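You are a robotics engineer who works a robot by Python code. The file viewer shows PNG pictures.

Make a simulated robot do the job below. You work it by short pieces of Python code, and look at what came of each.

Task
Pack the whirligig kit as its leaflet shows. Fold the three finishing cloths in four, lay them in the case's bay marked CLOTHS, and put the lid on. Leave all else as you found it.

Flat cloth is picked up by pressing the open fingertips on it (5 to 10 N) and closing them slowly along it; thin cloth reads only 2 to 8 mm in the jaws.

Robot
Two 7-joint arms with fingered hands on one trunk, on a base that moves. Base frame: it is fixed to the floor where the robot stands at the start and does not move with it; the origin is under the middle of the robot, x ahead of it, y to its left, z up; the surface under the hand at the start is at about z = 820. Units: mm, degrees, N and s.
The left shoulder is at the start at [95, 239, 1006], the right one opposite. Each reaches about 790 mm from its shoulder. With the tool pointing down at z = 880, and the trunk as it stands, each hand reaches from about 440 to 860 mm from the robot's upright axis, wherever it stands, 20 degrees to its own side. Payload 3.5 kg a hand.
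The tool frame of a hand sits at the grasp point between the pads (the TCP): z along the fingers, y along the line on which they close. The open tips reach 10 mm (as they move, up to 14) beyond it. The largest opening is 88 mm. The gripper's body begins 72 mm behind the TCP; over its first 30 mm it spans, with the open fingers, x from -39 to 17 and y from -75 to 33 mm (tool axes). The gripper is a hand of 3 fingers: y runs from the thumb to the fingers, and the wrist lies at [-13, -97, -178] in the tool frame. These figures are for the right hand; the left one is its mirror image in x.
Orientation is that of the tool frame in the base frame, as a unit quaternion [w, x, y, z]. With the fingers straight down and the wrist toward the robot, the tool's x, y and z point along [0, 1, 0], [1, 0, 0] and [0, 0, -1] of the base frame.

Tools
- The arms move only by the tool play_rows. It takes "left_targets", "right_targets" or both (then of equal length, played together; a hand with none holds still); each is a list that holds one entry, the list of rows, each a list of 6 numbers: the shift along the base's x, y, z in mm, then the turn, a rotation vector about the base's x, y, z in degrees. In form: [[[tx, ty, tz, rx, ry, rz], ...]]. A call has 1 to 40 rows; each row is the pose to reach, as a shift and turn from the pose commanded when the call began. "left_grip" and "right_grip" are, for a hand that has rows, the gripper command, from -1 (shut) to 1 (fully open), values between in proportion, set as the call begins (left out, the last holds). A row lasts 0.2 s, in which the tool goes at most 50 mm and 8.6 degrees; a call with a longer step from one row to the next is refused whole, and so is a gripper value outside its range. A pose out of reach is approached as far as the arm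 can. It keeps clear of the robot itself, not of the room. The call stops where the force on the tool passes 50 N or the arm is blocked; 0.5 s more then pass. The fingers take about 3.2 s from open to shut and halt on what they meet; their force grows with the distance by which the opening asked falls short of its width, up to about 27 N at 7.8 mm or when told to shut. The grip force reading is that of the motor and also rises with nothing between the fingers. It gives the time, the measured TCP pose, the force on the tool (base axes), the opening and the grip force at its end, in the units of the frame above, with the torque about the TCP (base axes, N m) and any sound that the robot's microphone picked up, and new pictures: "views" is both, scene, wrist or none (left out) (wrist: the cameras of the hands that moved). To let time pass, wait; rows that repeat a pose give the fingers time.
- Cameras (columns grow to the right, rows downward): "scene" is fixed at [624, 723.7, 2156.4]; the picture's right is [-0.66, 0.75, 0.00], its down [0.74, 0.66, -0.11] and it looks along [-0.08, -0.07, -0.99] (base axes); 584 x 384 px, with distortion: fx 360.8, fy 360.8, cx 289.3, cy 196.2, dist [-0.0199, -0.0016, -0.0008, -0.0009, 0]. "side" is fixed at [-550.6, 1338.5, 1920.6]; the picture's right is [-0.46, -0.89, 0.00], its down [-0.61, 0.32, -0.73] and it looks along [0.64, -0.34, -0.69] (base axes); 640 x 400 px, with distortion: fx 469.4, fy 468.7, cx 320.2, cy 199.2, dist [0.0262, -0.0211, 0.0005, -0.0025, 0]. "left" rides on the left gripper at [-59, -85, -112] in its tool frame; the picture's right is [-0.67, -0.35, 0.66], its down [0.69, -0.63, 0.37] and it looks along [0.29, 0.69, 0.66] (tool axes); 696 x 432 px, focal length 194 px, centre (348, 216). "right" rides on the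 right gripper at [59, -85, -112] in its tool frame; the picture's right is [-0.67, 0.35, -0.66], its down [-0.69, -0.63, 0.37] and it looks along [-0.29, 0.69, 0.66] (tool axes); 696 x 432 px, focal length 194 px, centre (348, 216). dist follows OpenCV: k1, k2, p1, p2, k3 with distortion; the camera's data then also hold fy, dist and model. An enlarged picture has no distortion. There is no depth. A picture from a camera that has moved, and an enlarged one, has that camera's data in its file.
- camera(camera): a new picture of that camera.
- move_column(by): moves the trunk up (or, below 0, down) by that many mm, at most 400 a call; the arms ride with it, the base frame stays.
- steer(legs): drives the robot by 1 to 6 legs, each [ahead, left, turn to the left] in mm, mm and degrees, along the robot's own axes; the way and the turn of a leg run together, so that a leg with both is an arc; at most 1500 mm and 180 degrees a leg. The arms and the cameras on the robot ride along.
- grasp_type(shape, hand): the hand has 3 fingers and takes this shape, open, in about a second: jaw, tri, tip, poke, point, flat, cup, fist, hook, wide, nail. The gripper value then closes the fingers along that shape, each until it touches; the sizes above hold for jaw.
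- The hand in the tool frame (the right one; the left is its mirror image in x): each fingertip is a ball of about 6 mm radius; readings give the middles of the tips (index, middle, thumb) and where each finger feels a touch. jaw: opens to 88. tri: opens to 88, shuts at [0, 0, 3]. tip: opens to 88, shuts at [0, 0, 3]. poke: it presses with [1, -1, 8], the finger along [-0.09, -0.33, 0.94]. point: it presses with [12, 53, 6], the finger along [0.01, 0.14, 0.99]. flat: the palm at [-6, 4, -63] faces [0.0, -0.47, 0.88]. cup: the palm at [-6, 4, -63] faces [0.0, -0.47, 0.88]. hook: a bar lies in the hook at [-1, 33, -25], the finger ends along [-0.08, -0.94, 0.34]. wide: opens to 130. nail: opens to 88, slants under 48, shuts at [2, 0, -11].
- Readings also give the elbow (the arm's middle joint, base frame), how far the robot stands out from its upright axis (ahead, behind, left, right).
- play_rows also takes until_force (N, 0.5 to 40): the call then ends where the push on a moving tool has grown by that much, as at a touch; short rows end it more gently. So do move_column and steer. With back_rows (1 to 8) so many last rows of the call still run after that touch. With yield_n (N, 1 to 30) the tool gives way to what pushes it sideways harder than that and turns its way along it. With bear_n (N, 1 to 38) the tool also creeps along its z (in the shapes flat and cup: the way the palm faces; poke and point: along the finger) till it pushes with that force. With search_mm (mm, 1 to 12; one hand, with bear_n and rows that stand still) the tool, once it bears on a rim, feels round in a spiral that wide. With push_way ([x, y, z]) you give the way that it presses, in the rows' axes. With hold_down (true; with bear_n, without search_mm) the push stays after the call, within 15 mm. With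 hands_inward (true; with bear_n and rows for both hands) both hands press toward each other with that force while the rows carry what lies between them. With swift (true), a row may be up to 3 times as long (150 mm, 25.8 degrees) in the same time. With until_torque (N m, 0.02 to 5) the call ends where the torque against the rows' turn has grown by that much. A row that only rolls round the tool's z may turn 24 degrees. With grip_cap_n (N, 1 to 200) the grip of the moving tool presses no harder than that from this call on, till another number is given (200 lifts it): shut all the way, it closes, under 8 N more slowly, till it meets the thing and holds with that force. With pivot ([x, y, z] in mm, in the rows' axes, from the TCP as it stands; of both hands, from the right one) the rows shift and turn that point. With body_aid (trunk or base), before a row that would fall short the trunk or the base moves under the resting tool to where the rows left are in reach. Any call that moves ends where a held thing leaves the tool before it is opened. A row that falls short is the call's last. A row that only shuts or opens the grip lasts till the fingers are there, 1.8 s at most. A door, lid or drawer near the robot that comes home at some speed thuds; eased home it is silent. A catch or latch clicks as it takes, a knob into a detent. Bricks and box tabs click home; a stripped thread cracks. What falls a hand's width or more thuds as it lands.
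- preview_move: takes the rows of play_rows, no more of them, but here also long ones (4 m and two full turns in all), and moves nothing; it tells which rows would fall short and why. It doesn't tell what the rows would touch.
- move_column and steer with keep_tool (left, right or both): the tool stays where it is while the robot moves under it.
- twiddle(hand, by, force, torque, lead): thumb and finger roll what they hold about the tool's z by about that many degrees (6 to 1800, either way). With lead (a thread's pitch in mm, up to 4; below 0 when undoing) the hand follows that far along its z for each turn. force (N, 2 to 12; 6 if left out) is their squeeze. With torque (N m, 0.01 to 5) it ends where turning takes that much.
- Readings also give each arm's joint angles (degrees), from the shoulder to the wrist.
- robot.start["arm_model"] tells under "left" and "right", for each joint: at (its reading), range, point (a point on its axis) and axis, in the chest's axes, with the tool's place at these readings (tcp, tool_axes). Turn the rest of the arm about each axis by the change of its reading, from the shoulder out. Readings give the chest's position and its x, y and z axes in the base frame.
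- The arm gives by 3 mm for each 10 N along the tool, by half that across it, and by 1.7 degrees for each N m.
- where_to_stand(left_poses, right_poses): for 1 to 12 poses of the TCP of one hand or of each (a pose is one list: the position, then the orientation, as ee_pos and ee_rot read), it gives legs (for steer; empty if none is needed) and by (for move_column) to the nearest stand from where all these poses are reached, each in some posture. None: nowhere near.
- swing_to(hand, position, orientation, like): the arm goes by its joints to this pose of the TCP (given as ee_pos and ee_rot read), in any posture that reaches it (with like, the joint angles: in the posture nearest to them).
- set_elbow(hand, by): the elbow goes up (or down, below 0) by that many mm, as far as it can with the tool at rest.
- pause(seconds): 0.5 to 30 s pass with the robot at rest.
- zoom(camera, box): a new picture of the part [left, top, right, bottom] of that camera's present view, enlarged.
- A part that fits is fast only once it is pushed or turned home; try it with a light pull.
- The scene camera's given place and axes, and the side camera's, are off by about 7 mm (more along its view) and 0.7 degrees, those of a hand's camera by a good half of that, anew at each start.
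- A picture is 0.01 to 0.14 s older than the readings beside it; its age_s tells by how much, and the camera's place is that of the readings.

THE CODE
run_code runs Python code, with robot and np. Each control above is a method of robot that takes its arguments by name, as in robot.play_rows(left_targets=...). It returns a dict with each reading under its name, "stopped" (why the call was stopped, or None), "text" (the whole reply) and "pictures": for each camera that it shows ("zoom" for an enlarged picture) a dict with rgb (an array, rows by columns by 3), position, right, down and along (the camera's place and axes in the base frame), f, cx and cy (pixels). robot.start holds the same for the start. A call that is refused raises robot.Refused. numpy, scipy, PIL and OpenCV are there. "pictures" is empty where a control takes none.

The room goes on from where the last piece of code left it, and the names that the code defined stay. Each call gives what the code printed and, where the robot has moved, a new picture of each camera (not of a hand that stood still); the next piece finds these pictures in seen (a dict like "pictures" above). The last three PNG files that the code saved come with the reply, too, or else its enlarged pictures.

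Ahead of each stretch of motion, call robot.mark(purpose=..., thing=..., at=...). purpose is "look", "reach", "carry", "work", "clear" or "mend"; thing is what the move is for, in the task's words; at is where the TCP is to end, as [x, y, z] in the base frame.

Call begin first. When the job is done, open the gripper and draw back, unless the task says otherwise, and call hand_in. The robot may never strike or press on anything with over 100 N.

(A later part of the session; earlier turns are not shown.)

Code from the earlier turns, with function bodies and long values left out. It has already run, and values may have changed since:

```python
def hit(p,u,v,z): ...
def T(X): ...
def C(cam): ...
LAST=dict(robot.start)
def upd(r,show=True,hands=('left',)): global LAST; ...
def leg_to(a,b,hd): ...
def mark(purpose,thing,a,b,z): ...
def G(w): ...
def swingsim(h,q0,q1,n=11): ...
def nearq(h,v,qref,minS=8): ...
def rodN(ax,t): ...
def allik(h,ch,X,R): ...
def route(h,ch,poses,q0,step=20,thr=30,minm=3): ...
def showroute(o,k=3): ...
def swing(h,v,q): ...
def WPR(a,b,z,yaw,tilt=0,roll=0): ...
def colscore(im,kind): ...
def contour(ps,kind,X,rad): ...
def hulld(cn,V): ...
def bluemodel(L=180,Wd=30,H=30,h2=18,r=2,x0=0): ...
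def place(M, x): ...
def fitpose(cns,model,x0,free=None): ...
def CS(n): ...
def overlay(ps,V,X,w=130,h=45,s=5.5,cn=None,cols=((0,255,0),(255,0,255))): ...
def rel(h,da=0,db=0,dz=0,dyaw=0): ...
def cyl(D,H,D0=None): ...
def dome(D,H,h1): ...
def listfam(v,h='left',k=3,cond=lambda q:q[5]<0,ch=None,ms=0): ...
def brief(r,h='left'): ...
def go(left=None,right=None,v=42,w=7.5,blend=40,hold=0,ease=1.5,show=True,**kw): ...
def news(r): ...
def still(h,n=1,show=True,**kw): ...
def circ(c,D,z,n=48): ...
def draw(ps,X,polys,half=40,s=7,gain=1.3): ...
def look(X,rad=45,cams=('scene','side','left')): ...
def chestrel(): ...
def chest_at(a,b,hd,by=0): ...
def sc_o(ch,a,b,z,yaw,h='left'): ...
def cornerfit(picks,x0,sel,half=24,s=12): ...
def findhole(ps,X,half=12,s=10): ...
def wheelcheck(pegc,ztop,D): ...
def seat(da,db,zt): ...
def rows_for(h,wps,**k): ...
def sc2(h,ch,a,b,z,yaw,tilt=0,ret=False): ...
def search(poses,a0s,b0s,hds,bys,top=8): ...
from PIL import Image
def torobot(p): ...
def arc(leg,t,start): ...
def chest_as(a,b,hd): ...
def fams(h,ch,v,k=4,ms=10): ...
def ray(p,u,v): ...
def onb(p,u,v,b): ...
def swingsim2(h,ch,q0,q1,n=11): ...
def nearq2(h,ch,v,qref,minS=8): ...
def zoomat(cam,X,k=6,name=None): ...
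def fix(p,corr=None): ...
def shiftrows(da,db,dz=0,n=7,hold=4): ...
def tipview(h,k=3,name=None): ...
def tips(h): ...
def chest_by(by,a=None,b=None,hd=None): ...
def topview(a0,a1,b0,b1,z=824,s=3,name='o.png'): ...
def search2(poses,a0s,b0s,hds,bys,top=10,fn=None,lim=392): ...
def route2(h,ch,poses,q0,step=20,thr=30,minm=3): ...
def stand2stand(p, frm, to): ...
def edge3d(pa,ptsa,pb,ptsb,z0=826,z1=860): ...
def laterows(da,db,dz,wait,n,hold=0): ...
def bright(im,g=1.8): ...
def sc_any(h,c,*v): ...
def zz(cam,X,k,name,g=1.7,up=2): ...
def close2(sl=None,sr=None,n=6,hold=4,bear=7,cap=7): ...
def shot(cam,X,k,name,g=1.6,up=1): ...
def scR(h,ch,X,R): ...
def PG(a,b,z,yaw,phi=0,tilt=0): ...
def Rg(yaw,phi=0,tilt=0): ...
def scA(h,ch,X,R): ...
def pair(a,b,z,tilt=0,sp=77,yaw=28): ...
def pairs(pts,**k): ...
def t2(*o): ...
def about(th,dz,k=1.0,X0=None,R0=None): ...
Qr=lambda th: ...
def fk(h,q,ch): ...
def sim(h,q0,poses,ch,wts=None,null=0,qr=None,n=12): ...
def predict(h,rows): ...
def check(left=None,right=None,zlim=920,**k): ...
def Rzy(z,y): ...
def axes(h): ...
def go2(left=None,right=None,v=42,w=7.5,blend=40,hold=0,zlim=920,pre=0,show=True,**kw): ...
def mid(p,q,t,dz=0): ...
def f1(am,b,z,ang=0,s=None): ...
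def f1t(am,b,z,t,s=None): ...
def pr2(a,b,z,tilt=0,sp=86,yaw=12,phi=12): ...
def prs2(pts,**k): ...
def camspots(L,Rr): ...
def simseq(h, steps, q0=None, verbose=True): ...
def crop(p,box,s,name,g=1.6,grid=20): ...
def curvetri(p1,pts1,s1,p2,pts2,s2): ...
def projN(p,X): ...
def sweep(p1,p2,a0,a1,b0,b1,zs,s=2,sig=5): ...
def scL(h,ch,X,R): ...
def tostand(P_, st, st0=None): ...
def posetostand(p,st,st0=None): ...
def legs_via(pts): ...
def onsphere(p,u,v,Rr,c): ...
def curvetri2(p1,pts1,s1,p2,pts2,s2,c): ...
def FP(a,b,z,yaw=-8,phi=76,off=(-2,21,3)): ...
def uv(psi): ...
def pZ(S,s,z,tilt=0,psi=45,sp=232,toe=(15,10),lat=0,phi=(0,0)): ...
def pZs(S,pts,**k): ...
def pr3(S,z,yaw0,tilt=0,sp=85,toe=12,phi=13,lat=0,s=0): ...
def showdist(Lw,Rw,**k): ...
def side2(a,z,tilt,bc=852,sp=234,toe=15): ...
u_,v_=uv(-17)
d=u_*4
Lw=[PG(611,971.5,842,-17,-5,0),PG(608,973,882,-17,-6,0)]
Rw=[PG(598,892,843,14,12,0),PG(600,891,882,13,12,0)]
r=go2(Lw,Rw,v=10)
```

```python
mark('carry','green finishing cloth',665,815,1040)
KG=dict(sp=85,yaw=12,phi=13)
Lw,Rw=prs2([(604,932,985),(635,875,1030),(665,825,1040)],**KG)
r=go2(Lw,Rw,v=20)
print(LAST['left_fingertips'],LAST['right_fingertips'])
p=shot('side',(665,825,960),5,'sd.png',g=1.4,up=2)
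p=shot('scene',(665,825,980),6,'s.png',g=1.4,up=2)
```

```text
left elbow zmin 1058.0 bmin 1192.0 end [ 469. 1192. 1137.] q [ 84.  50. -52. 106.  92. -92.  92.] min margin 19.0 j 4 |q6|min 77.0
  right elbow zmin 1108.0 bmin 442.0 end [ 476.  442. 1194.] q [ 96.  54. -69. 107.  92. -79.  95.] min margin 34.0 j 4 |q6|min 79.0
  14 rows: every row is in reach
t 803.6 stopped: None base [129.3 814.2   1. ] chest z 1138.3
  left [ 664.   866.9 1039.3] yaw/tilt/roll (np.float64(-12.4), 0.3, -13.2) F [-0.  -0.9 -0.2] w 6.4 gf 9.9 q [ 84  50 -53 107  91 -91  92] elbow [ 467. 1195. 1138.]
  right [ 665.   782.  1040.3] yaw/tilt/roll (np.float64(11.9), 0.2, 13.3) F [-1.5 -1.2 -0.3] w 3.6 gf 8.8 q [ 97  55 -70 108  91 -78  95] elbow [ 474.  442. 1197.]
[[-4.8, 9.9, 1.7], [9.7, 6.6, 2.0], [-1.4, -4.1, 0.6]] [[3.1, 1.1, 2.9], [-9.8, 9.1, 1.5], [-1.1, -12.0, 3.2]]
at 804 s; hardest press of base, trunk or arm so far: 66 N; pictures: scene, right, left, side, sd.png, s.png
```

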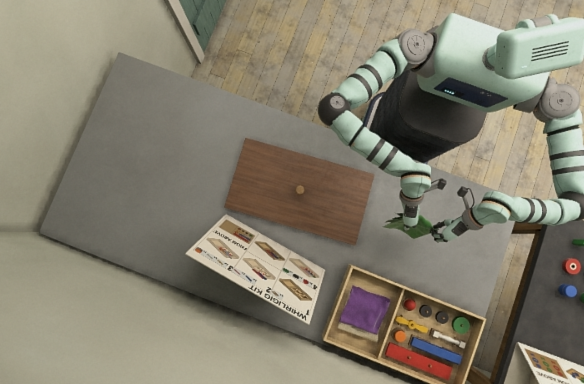

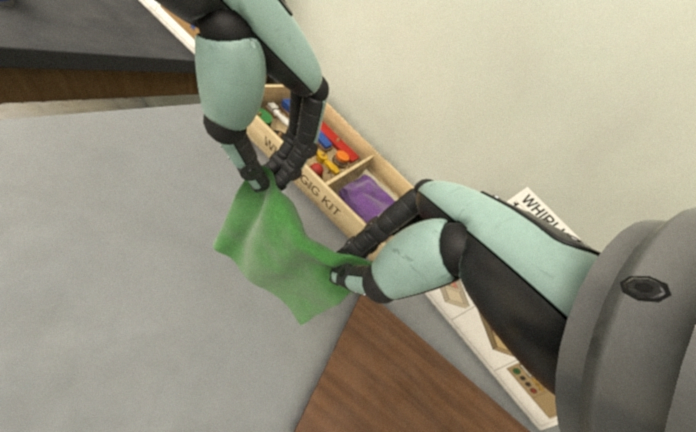

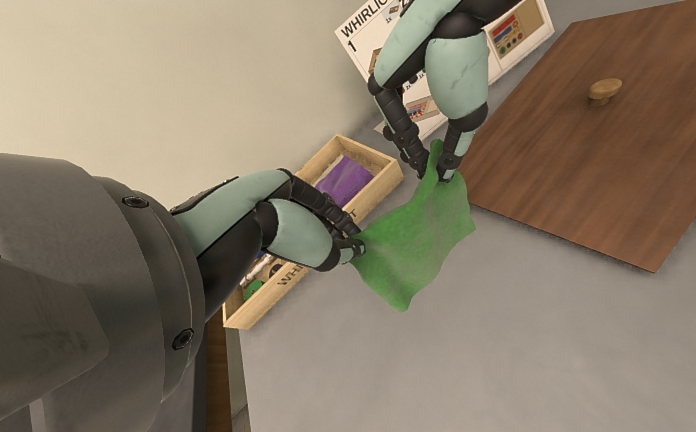

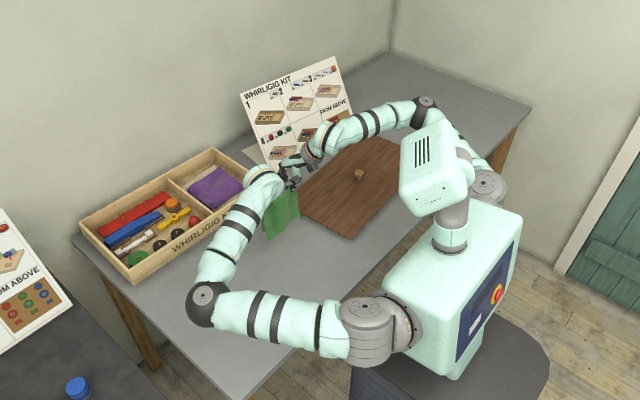

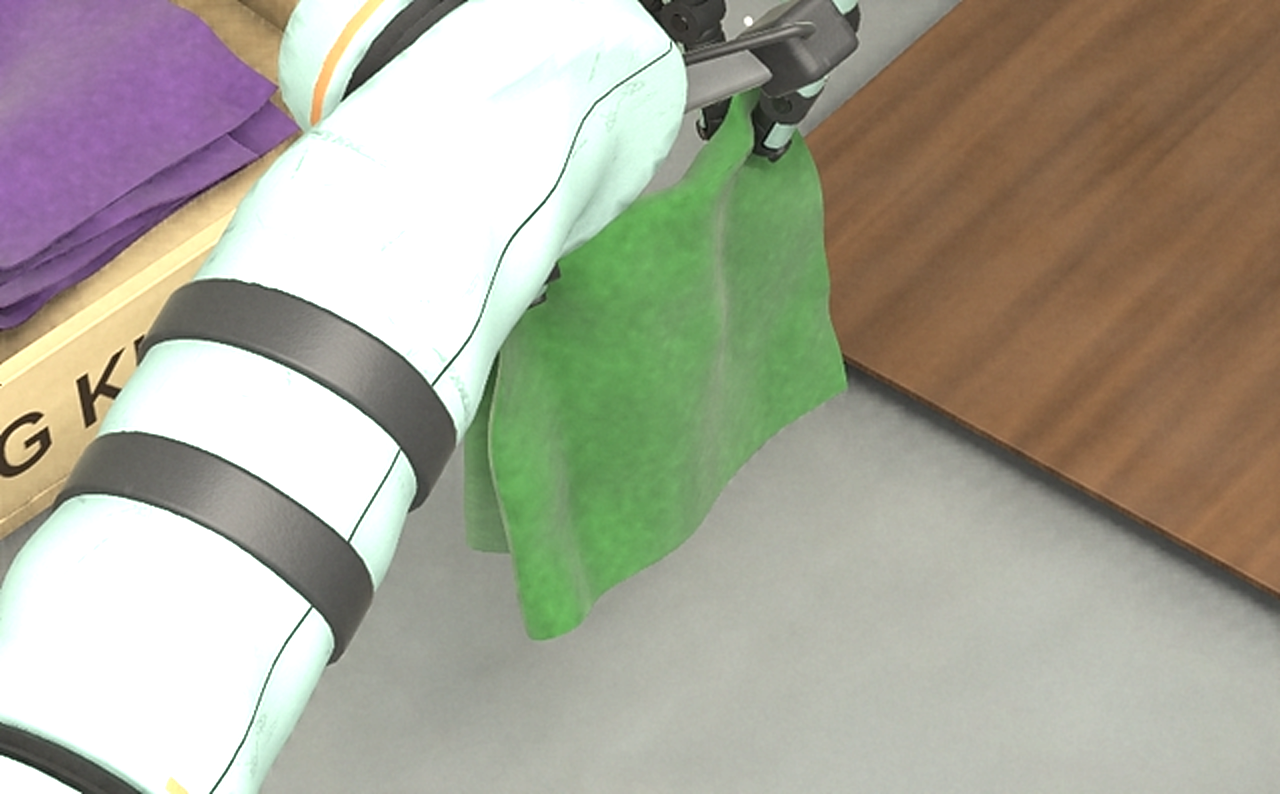

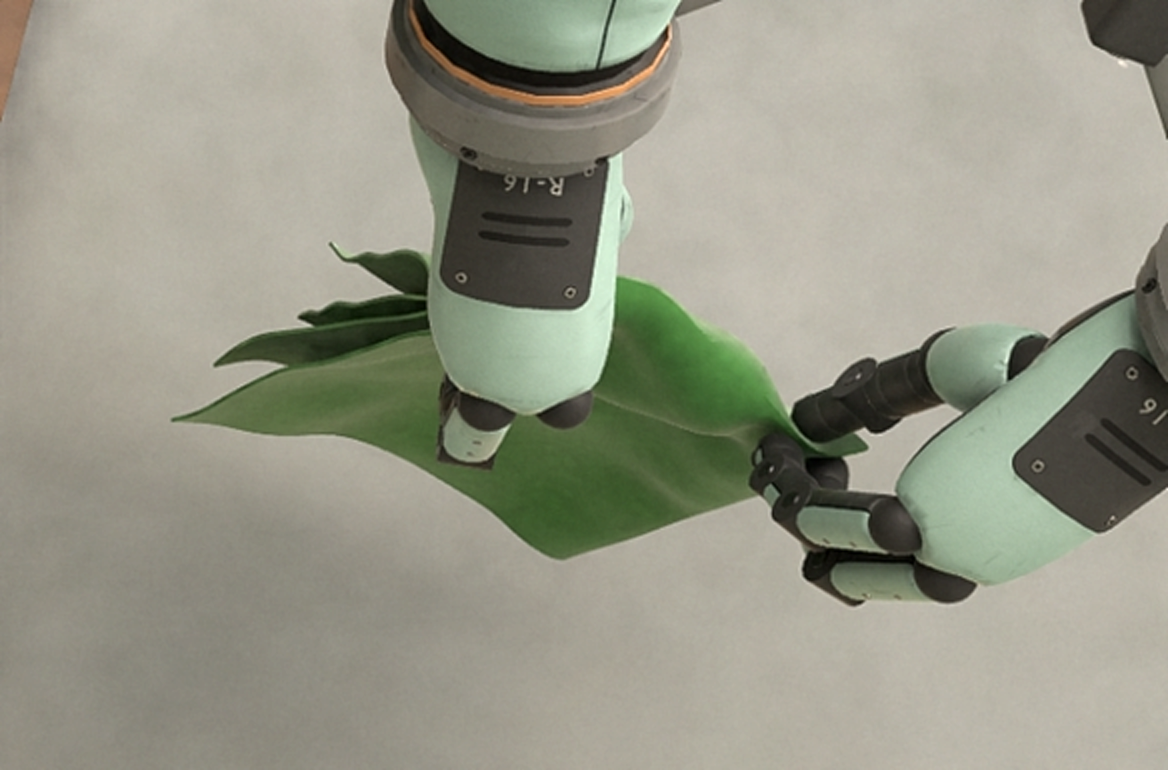

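```python
mark('carry','green finishing cloth',782,800,1040)
r=robot.move_column(by=-140,keep_tool='both'); upd(r,True,('left','right')); news(r)
if LAST['chest position'][2]<990 and not r.get('stopped'):
    lg=leg_to(245,798,0); print(lg)
    r=robot.steer(legs=[lg]); upd(r,True,('left','right')); news(r)
p=shot('side',(900,800,900),4,'sd.png',g=1.4,up=2)
topview(700,1200,600,1000,z=850,s=2,name='o.png')
```

```text
t 806.8 stopped: None base [129.3 814.2   1. ] chest z 977.7
  left [ 664.   867.  1040.3] yaw/tilt/roll (np.float64(-12.3), 0.3, -13.1) F [ 0.5 -1.9 -2.2] w 6.4 gf 9.8 q [ 118   59  -48  107  121 -110  104] elbow [ 521. 1187. 1077.]
  right [ 664.9  782.  1041.2] yaw/tilt/roll (np.float64(11.9), 0.2, 13.3) F [-1.8 -0.5 -0.2] w 3.6 gf 8.7 q [129  63 -63 107 120 -98 102] elbow [ 512.  447. 1118.]
  >> {'hardest press of base, trunk or arm so far': '66 N'}
[115.5603426514008, -17.25589387085198, -1.0]
t 808.9 stopped: None base [242.9 796.2  -0.6] chest z 977.9
  left [ 780.   838.7 1040.3] yaw/tilt/roll (np.float64(-13.6), 0.3, -13.0) F [-0.3 -1.9 -0.1] w 6.4 gf 10.4 q [ 118   59  -48  107  121 -110  104] elbow [ 645. 1162. 1076.]
  right [ 778.8  753.7 1040.9] yaw/tilt/roll (np.float64(10.7), 0.2, 13.3) F [0.3 1.  0.9] w 3.6 gf 9.0 q [129  63 -63 107 120 -98 102] elbow [ 619.  421. 1117.]
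  >> {'hardest press of base, trunk or arm so far': '66 N'}
at 811 s; hardest press of base, trunk or arm so far: 66 N; pictures: scene, right, left, side, sd.png, o.png
```

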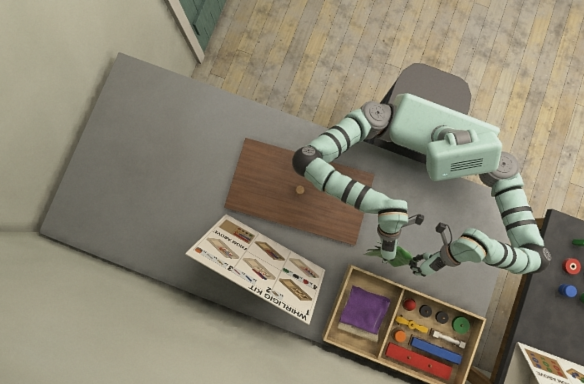

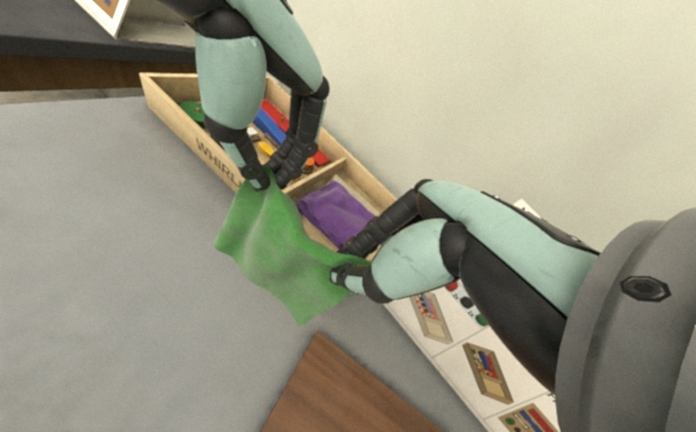

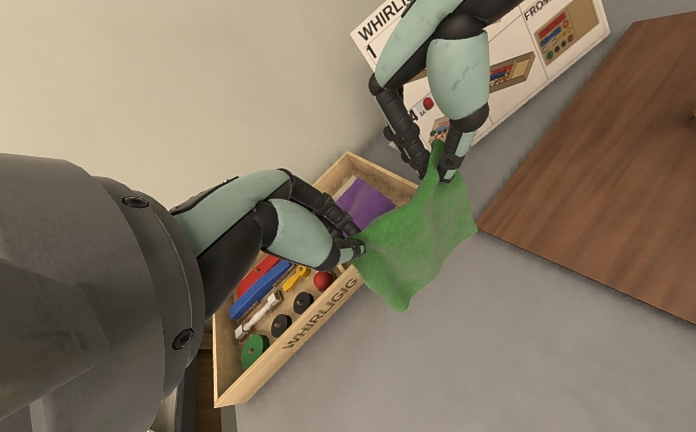

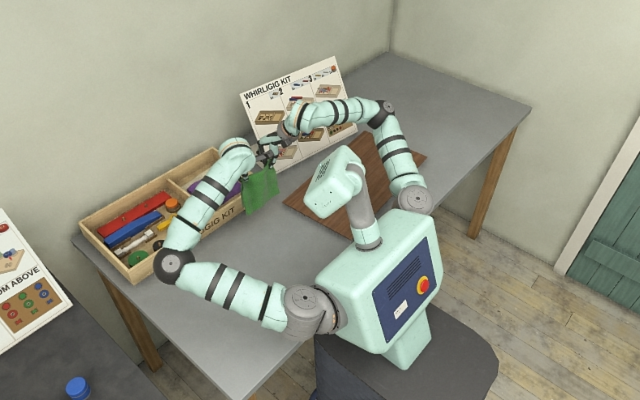

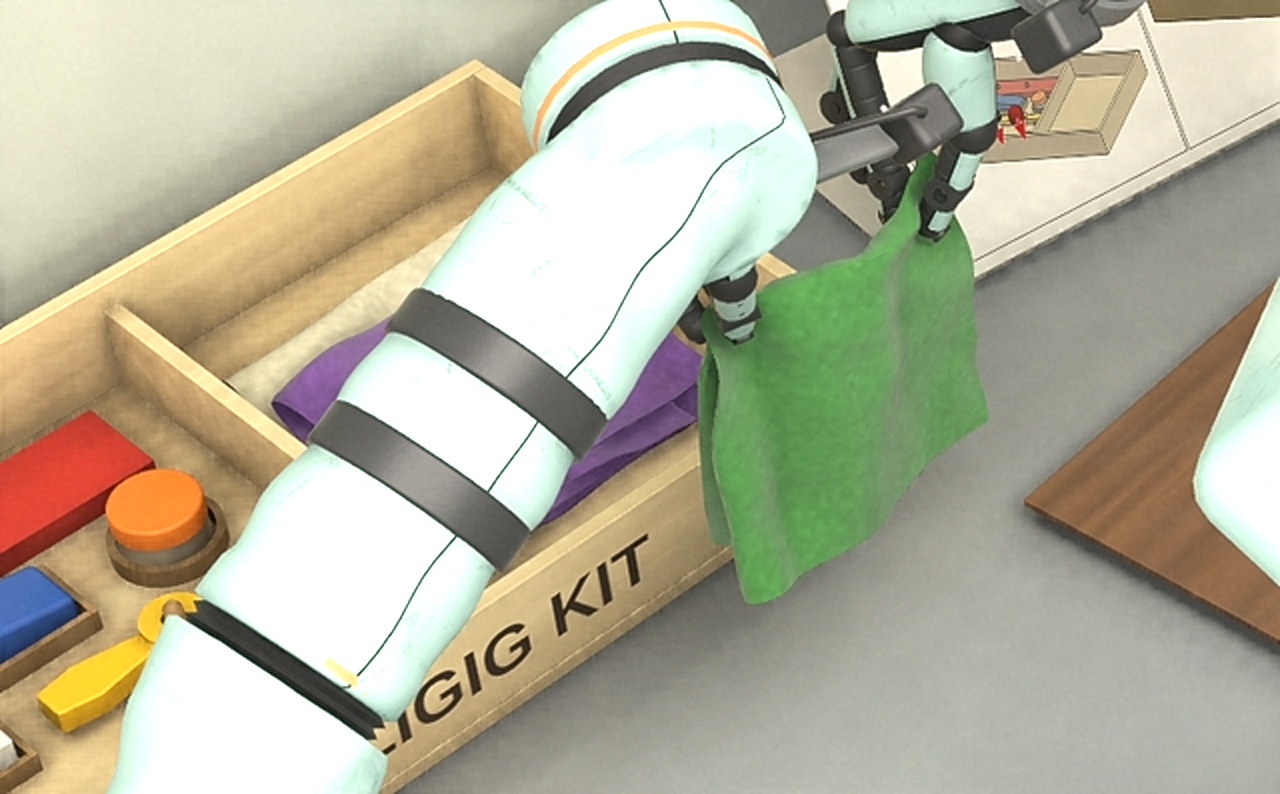

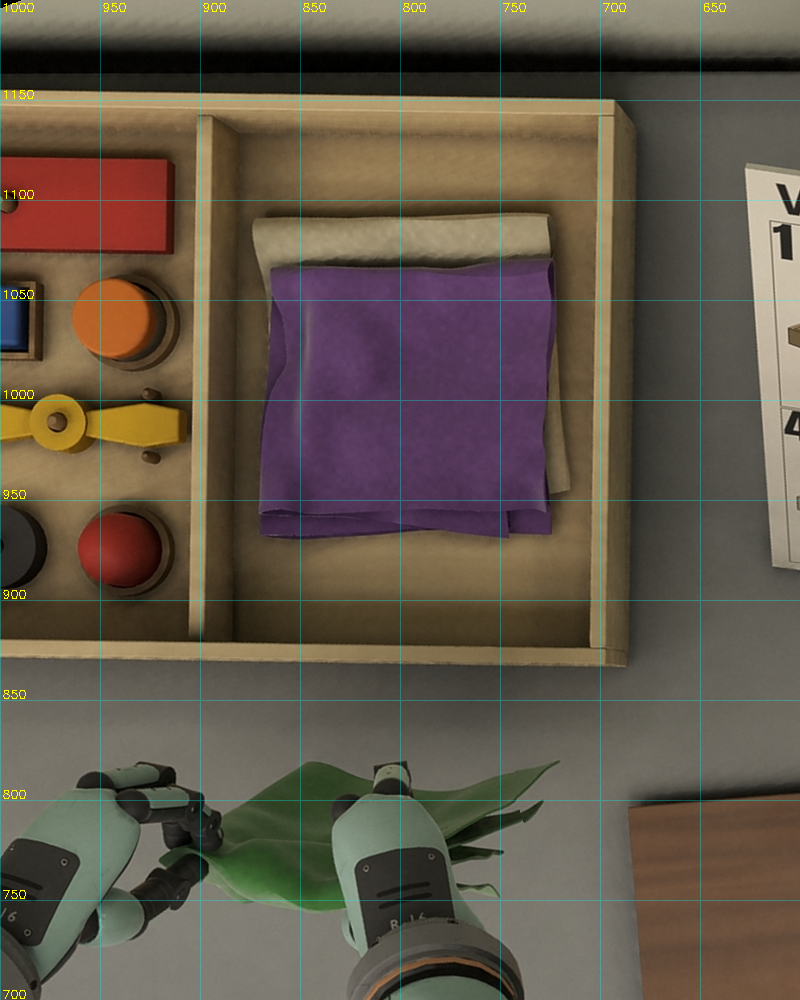

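```python
mark('carry','green finishing cloth',1032,807,872)
KG=dict(sp=88,yaw=12,phi=13)
Lw,Rw=prs2([(800,806,990),(835,807,962,2),(890,807,944,8),(960,807,920,14)],**KG)
r=go2(Lw,Rw,v=20,zlim=910)
p=shot('side',(930,800,900),5,'sd.png',g=1.4,up=2)
topview(800,1200,650,1000,z=870,s=2,name='o.png')
```

```text
left elbow zmin 953.0 bmin 1137.0 end [ 673. 1137.  953.] q [ 95.  47. -43.  88.  77. -81.  72.] min margin 34.0 j 4 |q6|min 81.0
  right elbow zmin 1003.0 bmin 419.0 end [ 671.  453. 1003.] q [107.  49. -62.  86.  80. -70.  76.] min margin 36.0 j 4 |q6|min 70.0
  14 rows: every row is in reach
t 814.3 stopped: None base [242.8 796.2  -0.6] chest z 977.0
  left [960.1 851.1 919.5] yaw/tilt/roll (np.float64(-12.1), 14.0, -12.8) F [-0.1 -0.8 -1.3] w 5.9 gf 10.9 q [ 95  47 -43  88  77 -81  72] elbow [ 670. 1140.  953.]
  right [960.7 762.8 919.9] yaw/tilt/roll (np.float64(12.3), 14.0, 12.4) F [-1.7 -1.7 -0.2] w 3.6 gf 8.9 q [107  49 -61  86  80 -70  76] elbow [ 670.  455. 1004.]
at 814 s; hardest press of base, trunk or arm so far: 66 N; pictures: scene, right, left, side, sd.png, o.png
```

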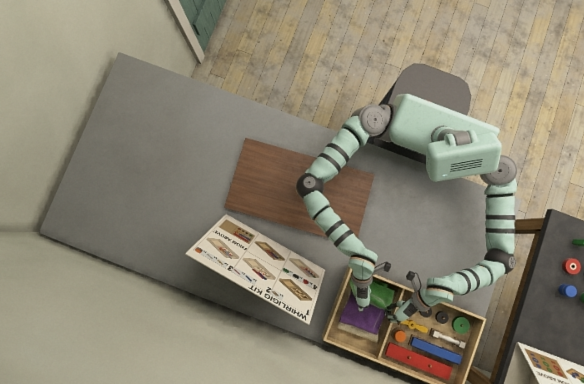

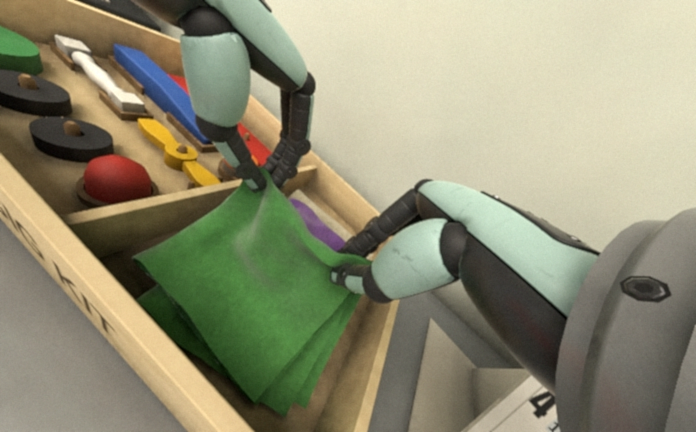

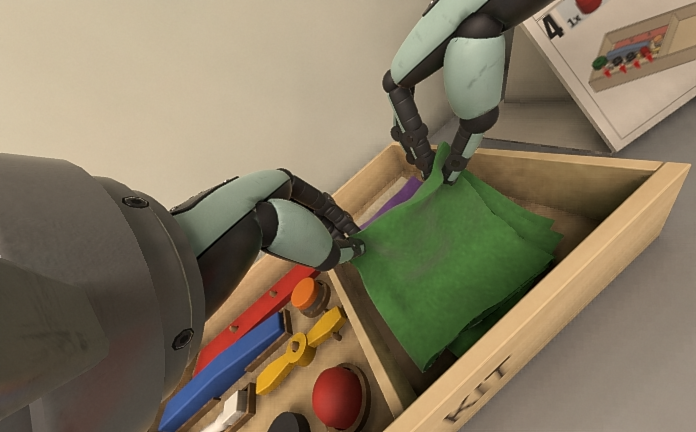

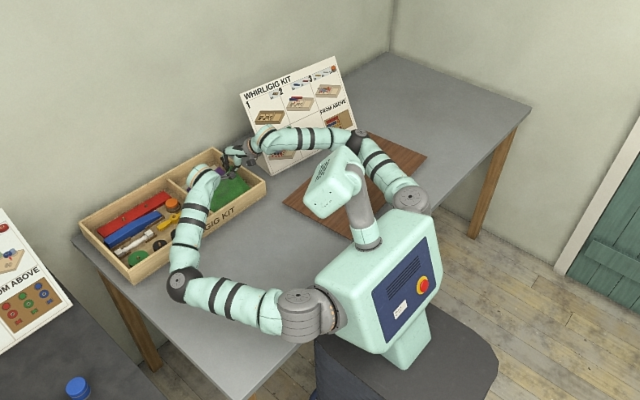

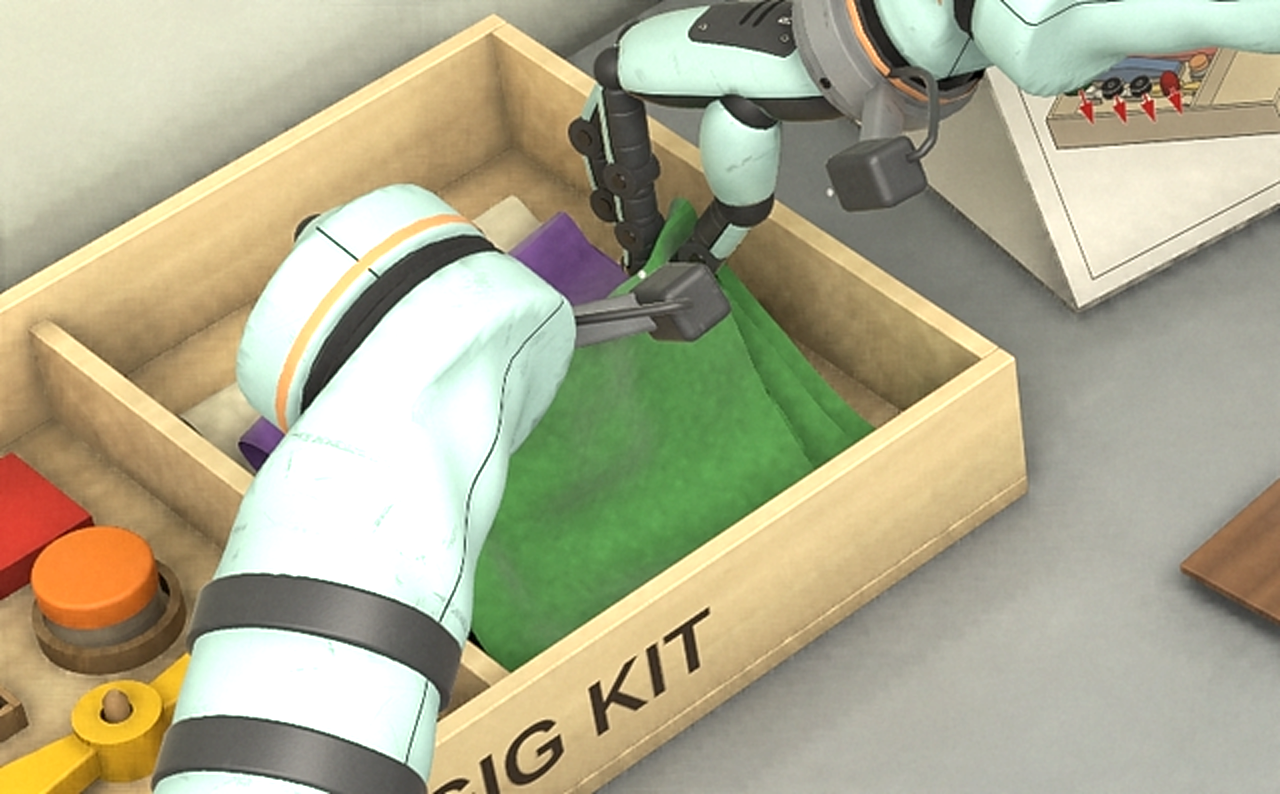

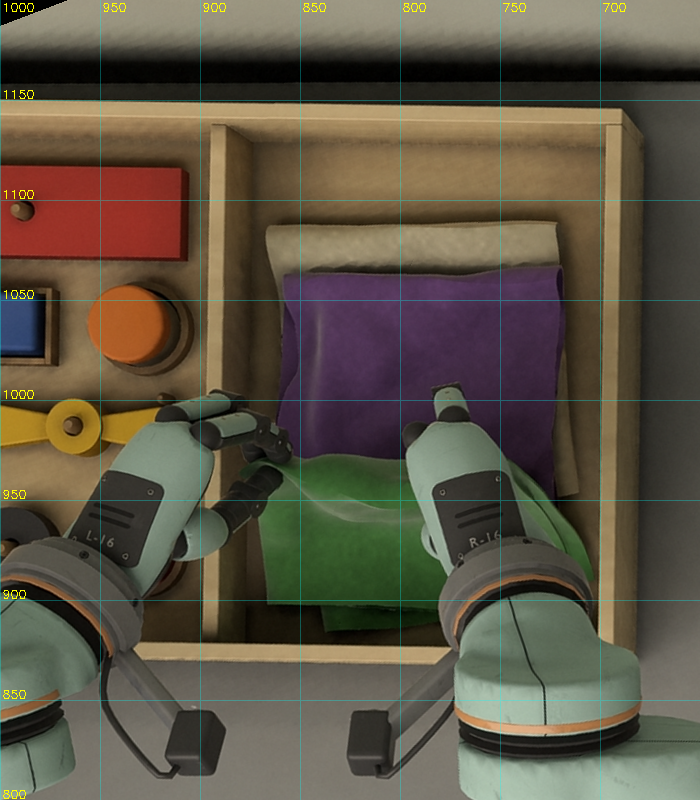

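```python
Lw,Rw=prs2([(1002,807,900,18),(1040,807,873,20)],**KG)
r=go2(Lw,Rw,v=16,zlim=905)
p=shot('side',(980,800,860),5,'sd.png',g=1.4,up=2)
topview(850,1170,670,930,z=852,s=3,name='o.png')
```

```text
left elbow zmin 928.0 bmin 1101.0 end [ 683. 1101.  928.] q [ 94.  38. -44.  68.  65. -61.  54.] min margin 56.0 j 4 |q6|min 61.0
  right elbow zmin 967.0 bmin 454.0 end [685. 493. 967.] q [103.  40. -61.  65.  69. -52.  60.] min margin 59.0 j 4 |q6|min 52.0
  8 rows: every row is in reach
t 816.7 stopped: None base [242.8 796.2  -0.6] chest z 976.9
  left [1040.5  851.2  872.5] yaw/tilt/roll (np.float64(-12.2), 20.2, -11.8) F [ 3.2 -2.3 -2.3] w 3.4 gf 9.8 q [ 94  38 -43  68  65 -61  54] elbow [ 679. 1102.  928.]
  right [1040.4  763.2  872.5] yaw/tilt/roll (np.float64(11.8), 20.1, 12.6) F [-0.7 -0.1  0.9] w 3.6 gf 9.2 q [102  40 -60  65  69 -52  60] elbow [682. 495. 966.]
at 817 s; hardest press of base, trunk or arm so far: 66 N; pictures: scene, right, left, side, sd.png, o.png
```

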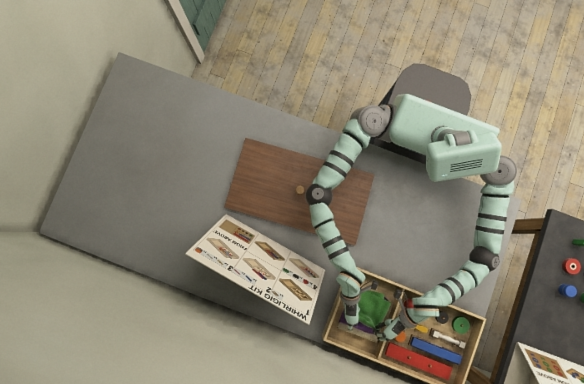

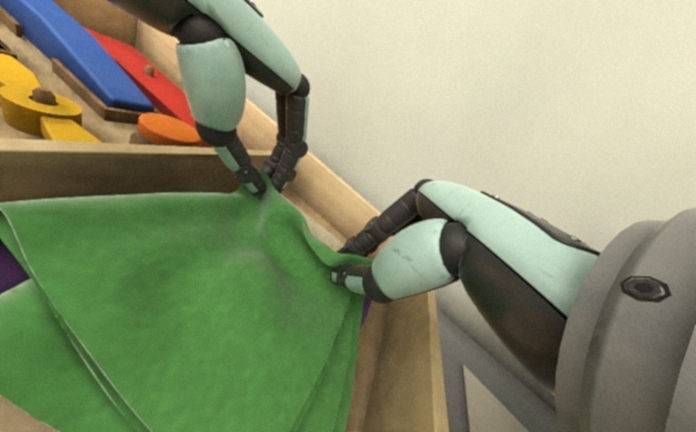

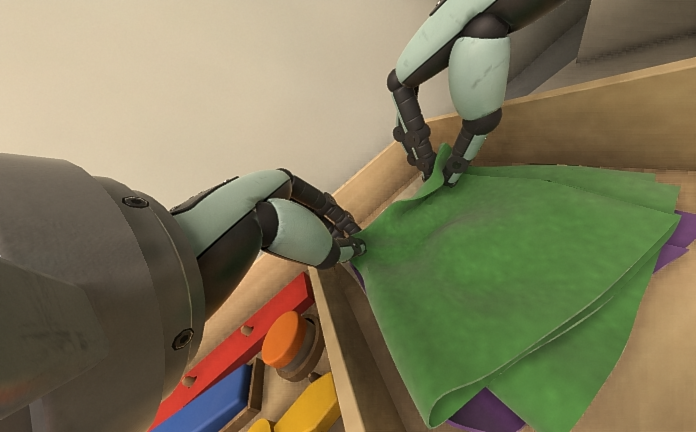

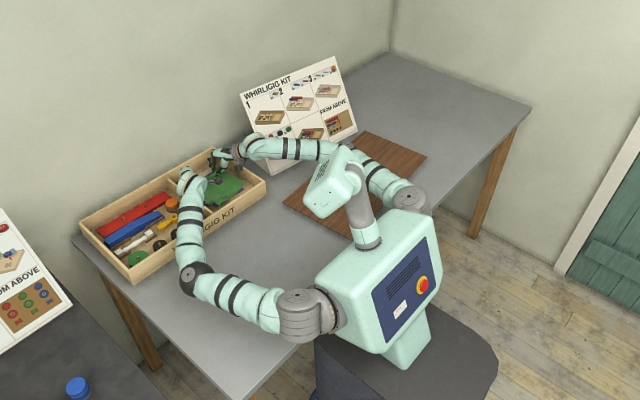

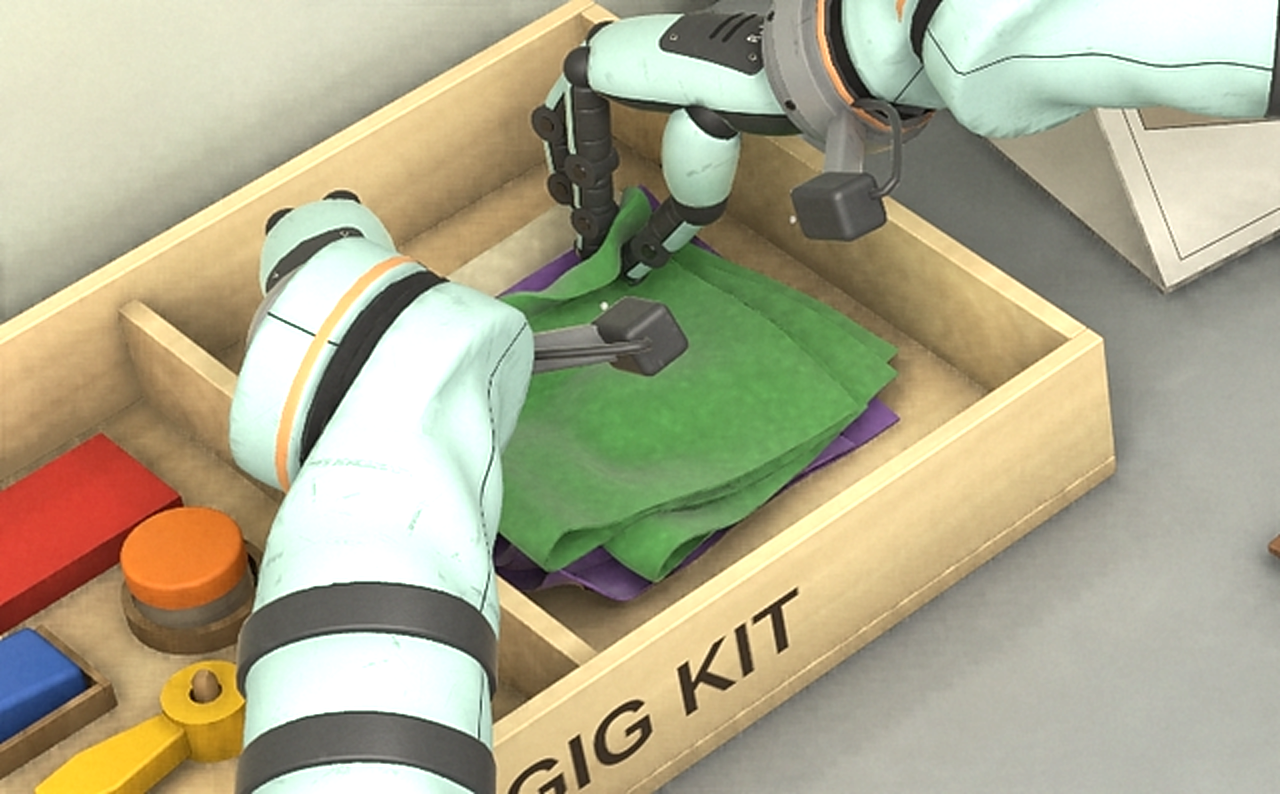

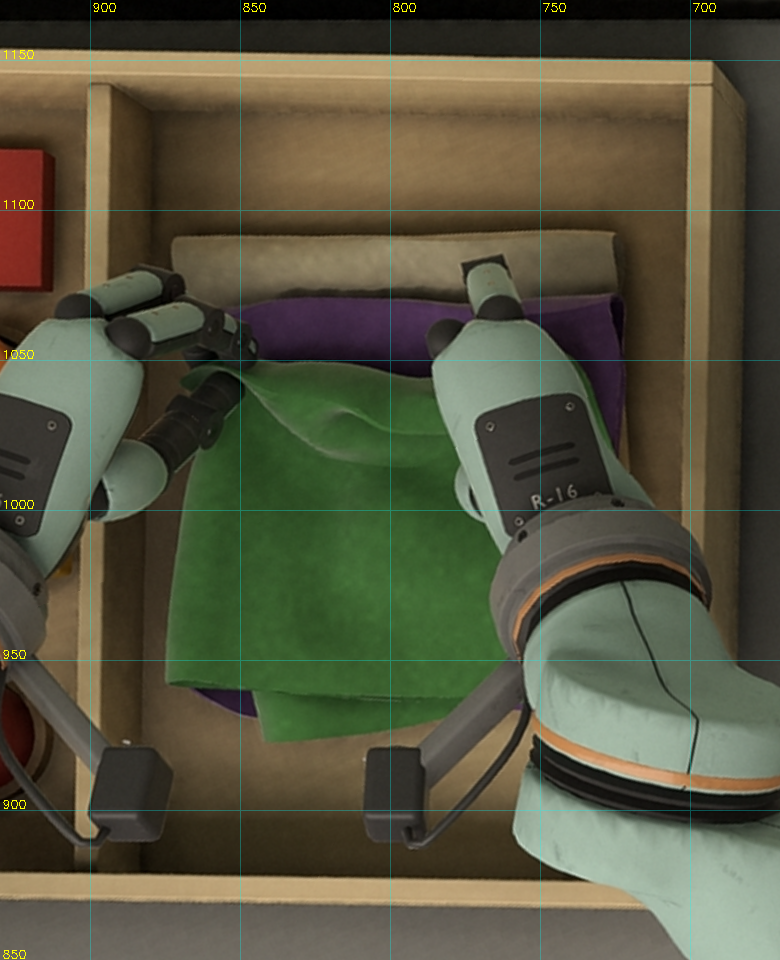

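```python
mark('clear','green finishing cloth',1068,807,920)
Lw,Rw=prs2([(1062,807,875,20),(1072,807,893,20),(1066,807,922,20)],**KG)
r=go2(Lw,Rw,v=7,blend=8,zlim=905,left_grip=G(32),right_grip=G(32))
p=shot('side',(980,800,860),5,'sd.png',g=1.4,up=2)
topview(850,1170,670,930,z=852,s=3,name='o.png')
```

```text
left elbow zmin 928.0 bmin 1069.0 end [ 693. 1071.  964.] q [102.  35. -42.  55.  72. -62.  45.] min margin 52.0 j 4 |q6|min 58.0
  right elbow zmin 964.0 bmin 494.0 end [692. 527. 994.] q [109.  35. -58.  51.  79. -54.  48.] min margin 48.0 j 4 |q6|min 50.0
  12 rows: every row is in reach
t 820.1 stopped: None base [242.8 796.3  -0.6] chest z 976.9
  left [1066.5  850.9  922.3] yaw/tilt/roll (np.float64(-11.9), 19.7, -12.7) F [ 1.7 -1.1 -1.4] w 32.8 gf 0.1 q [102  34 -41  54  72 -62  45] elbow [ 690. 1071.  965.]
  right [1065.7  763.9  922.6] yaw/tilt/roll (np.float64(12.1), 20.1, 12.1) F [-0.8 -0.8 -0.7] w 32.2 gf 0.1 q [109  35 -58  51  78 -54  48] elbow [688. 529. 994.]
at 820 s; hardest press of base, trunk or arm so far: 66 N; pictures: scene, right, left, side, sd.png, o.png
```

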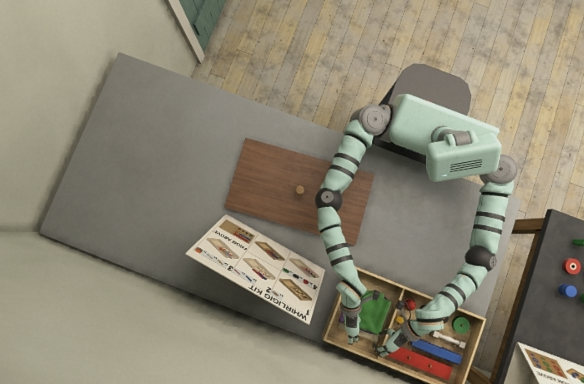

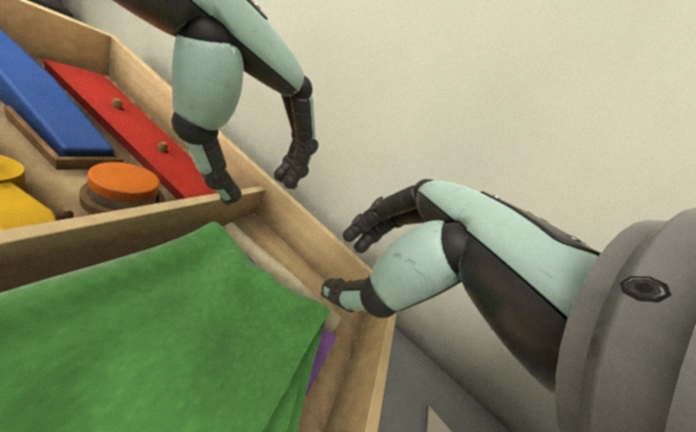

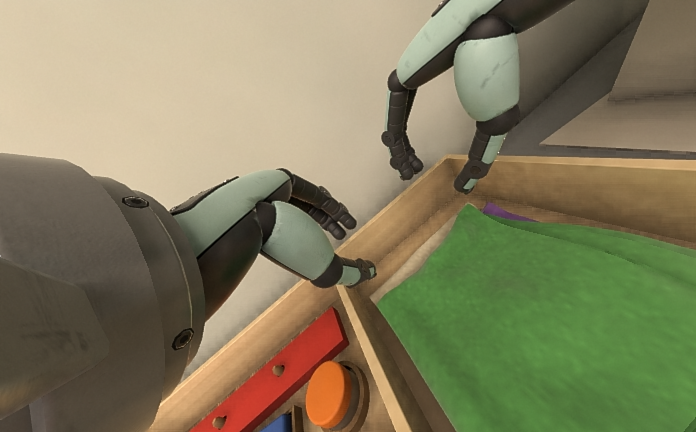

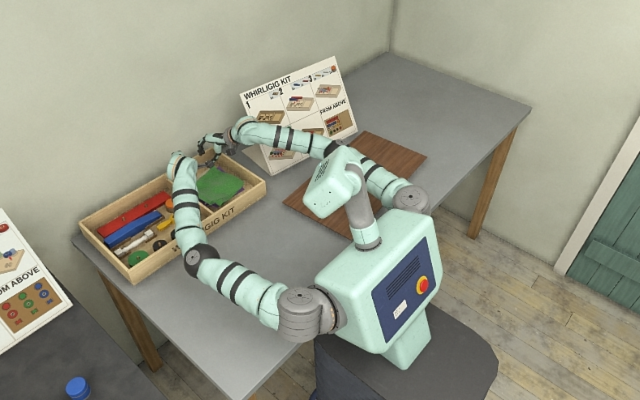

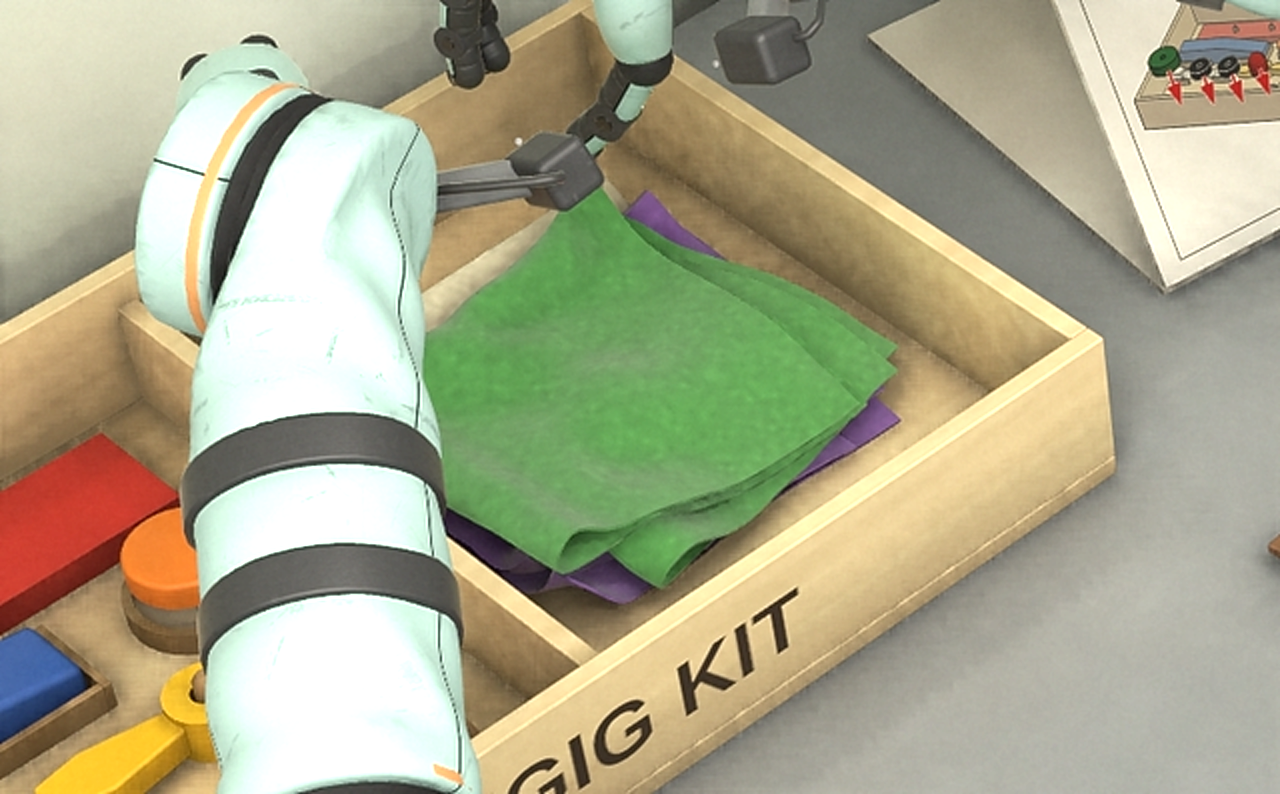

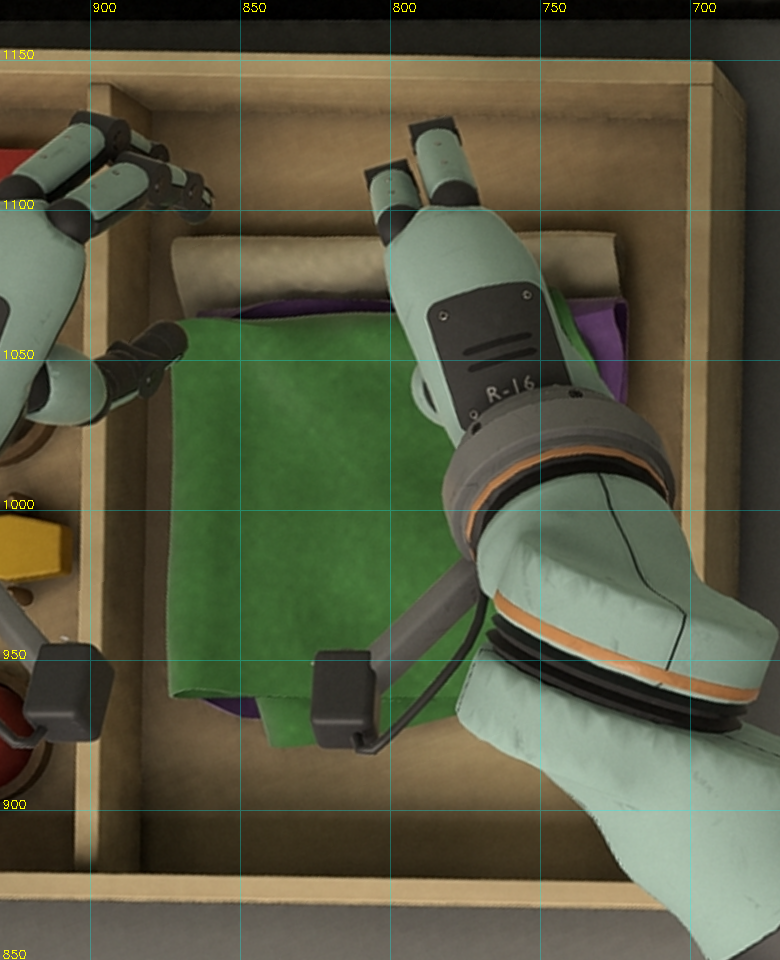

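```python
pD=shot('side',(980,800,860),5,'sd.png',g=1.4,up=2)
for nm,(u,v) in dict(topR=(860,410),secR=(893,372),thirdR=(894,350),topL=(563,570),botL=(665,585),farR=(595,185)).items():
    print(nm,[T(hit(pD,u/2,v/2,z)) for z in (845,855)])
pl=fix(C('left')); prr=fix(C('right')); Image.fromarray(pl['rgb']).save('l.png')
print('far right end',t2((pl,468,205,1),(prr,328,312,1)))
print('far left end',t2((pl,377,303,1),(prr,215,222,1)))
pS=shot('scene',(980,800,860),6,'s.png',g=1.4,up=2)
```

```text
topR [array([934.1, 745.2, 845. ]), array([925.1, 751.7, 855. ])]
secR [array([940. , 724.8, 845. ]), array([931. , 731.5, 855. ])]
thirdR [array([948.2, 717. , 845. ]), array([939.1, 723.8, 855. ])]
topL [array([948.6, 861.6, 845. ]), array([939.5, 867. , 855. ])]
botL [array([918.3, 844. , 845. ]), array([909.5, 849.6, 855. ])]
farR [array([1093.8,  728.7,  845. ]), array([1083.4,  735.3,  855. ])]
far right end (array([1070. ,  742.7,  866.2]), [0.7, 0.7])
far left end (array([1062.7,  869.2,  860.2]), [0.5, 0.5])
at 820 s; hardest press of base, trunk or arm so far: 66 N; pictures: sd.png, l.png, s.png
```

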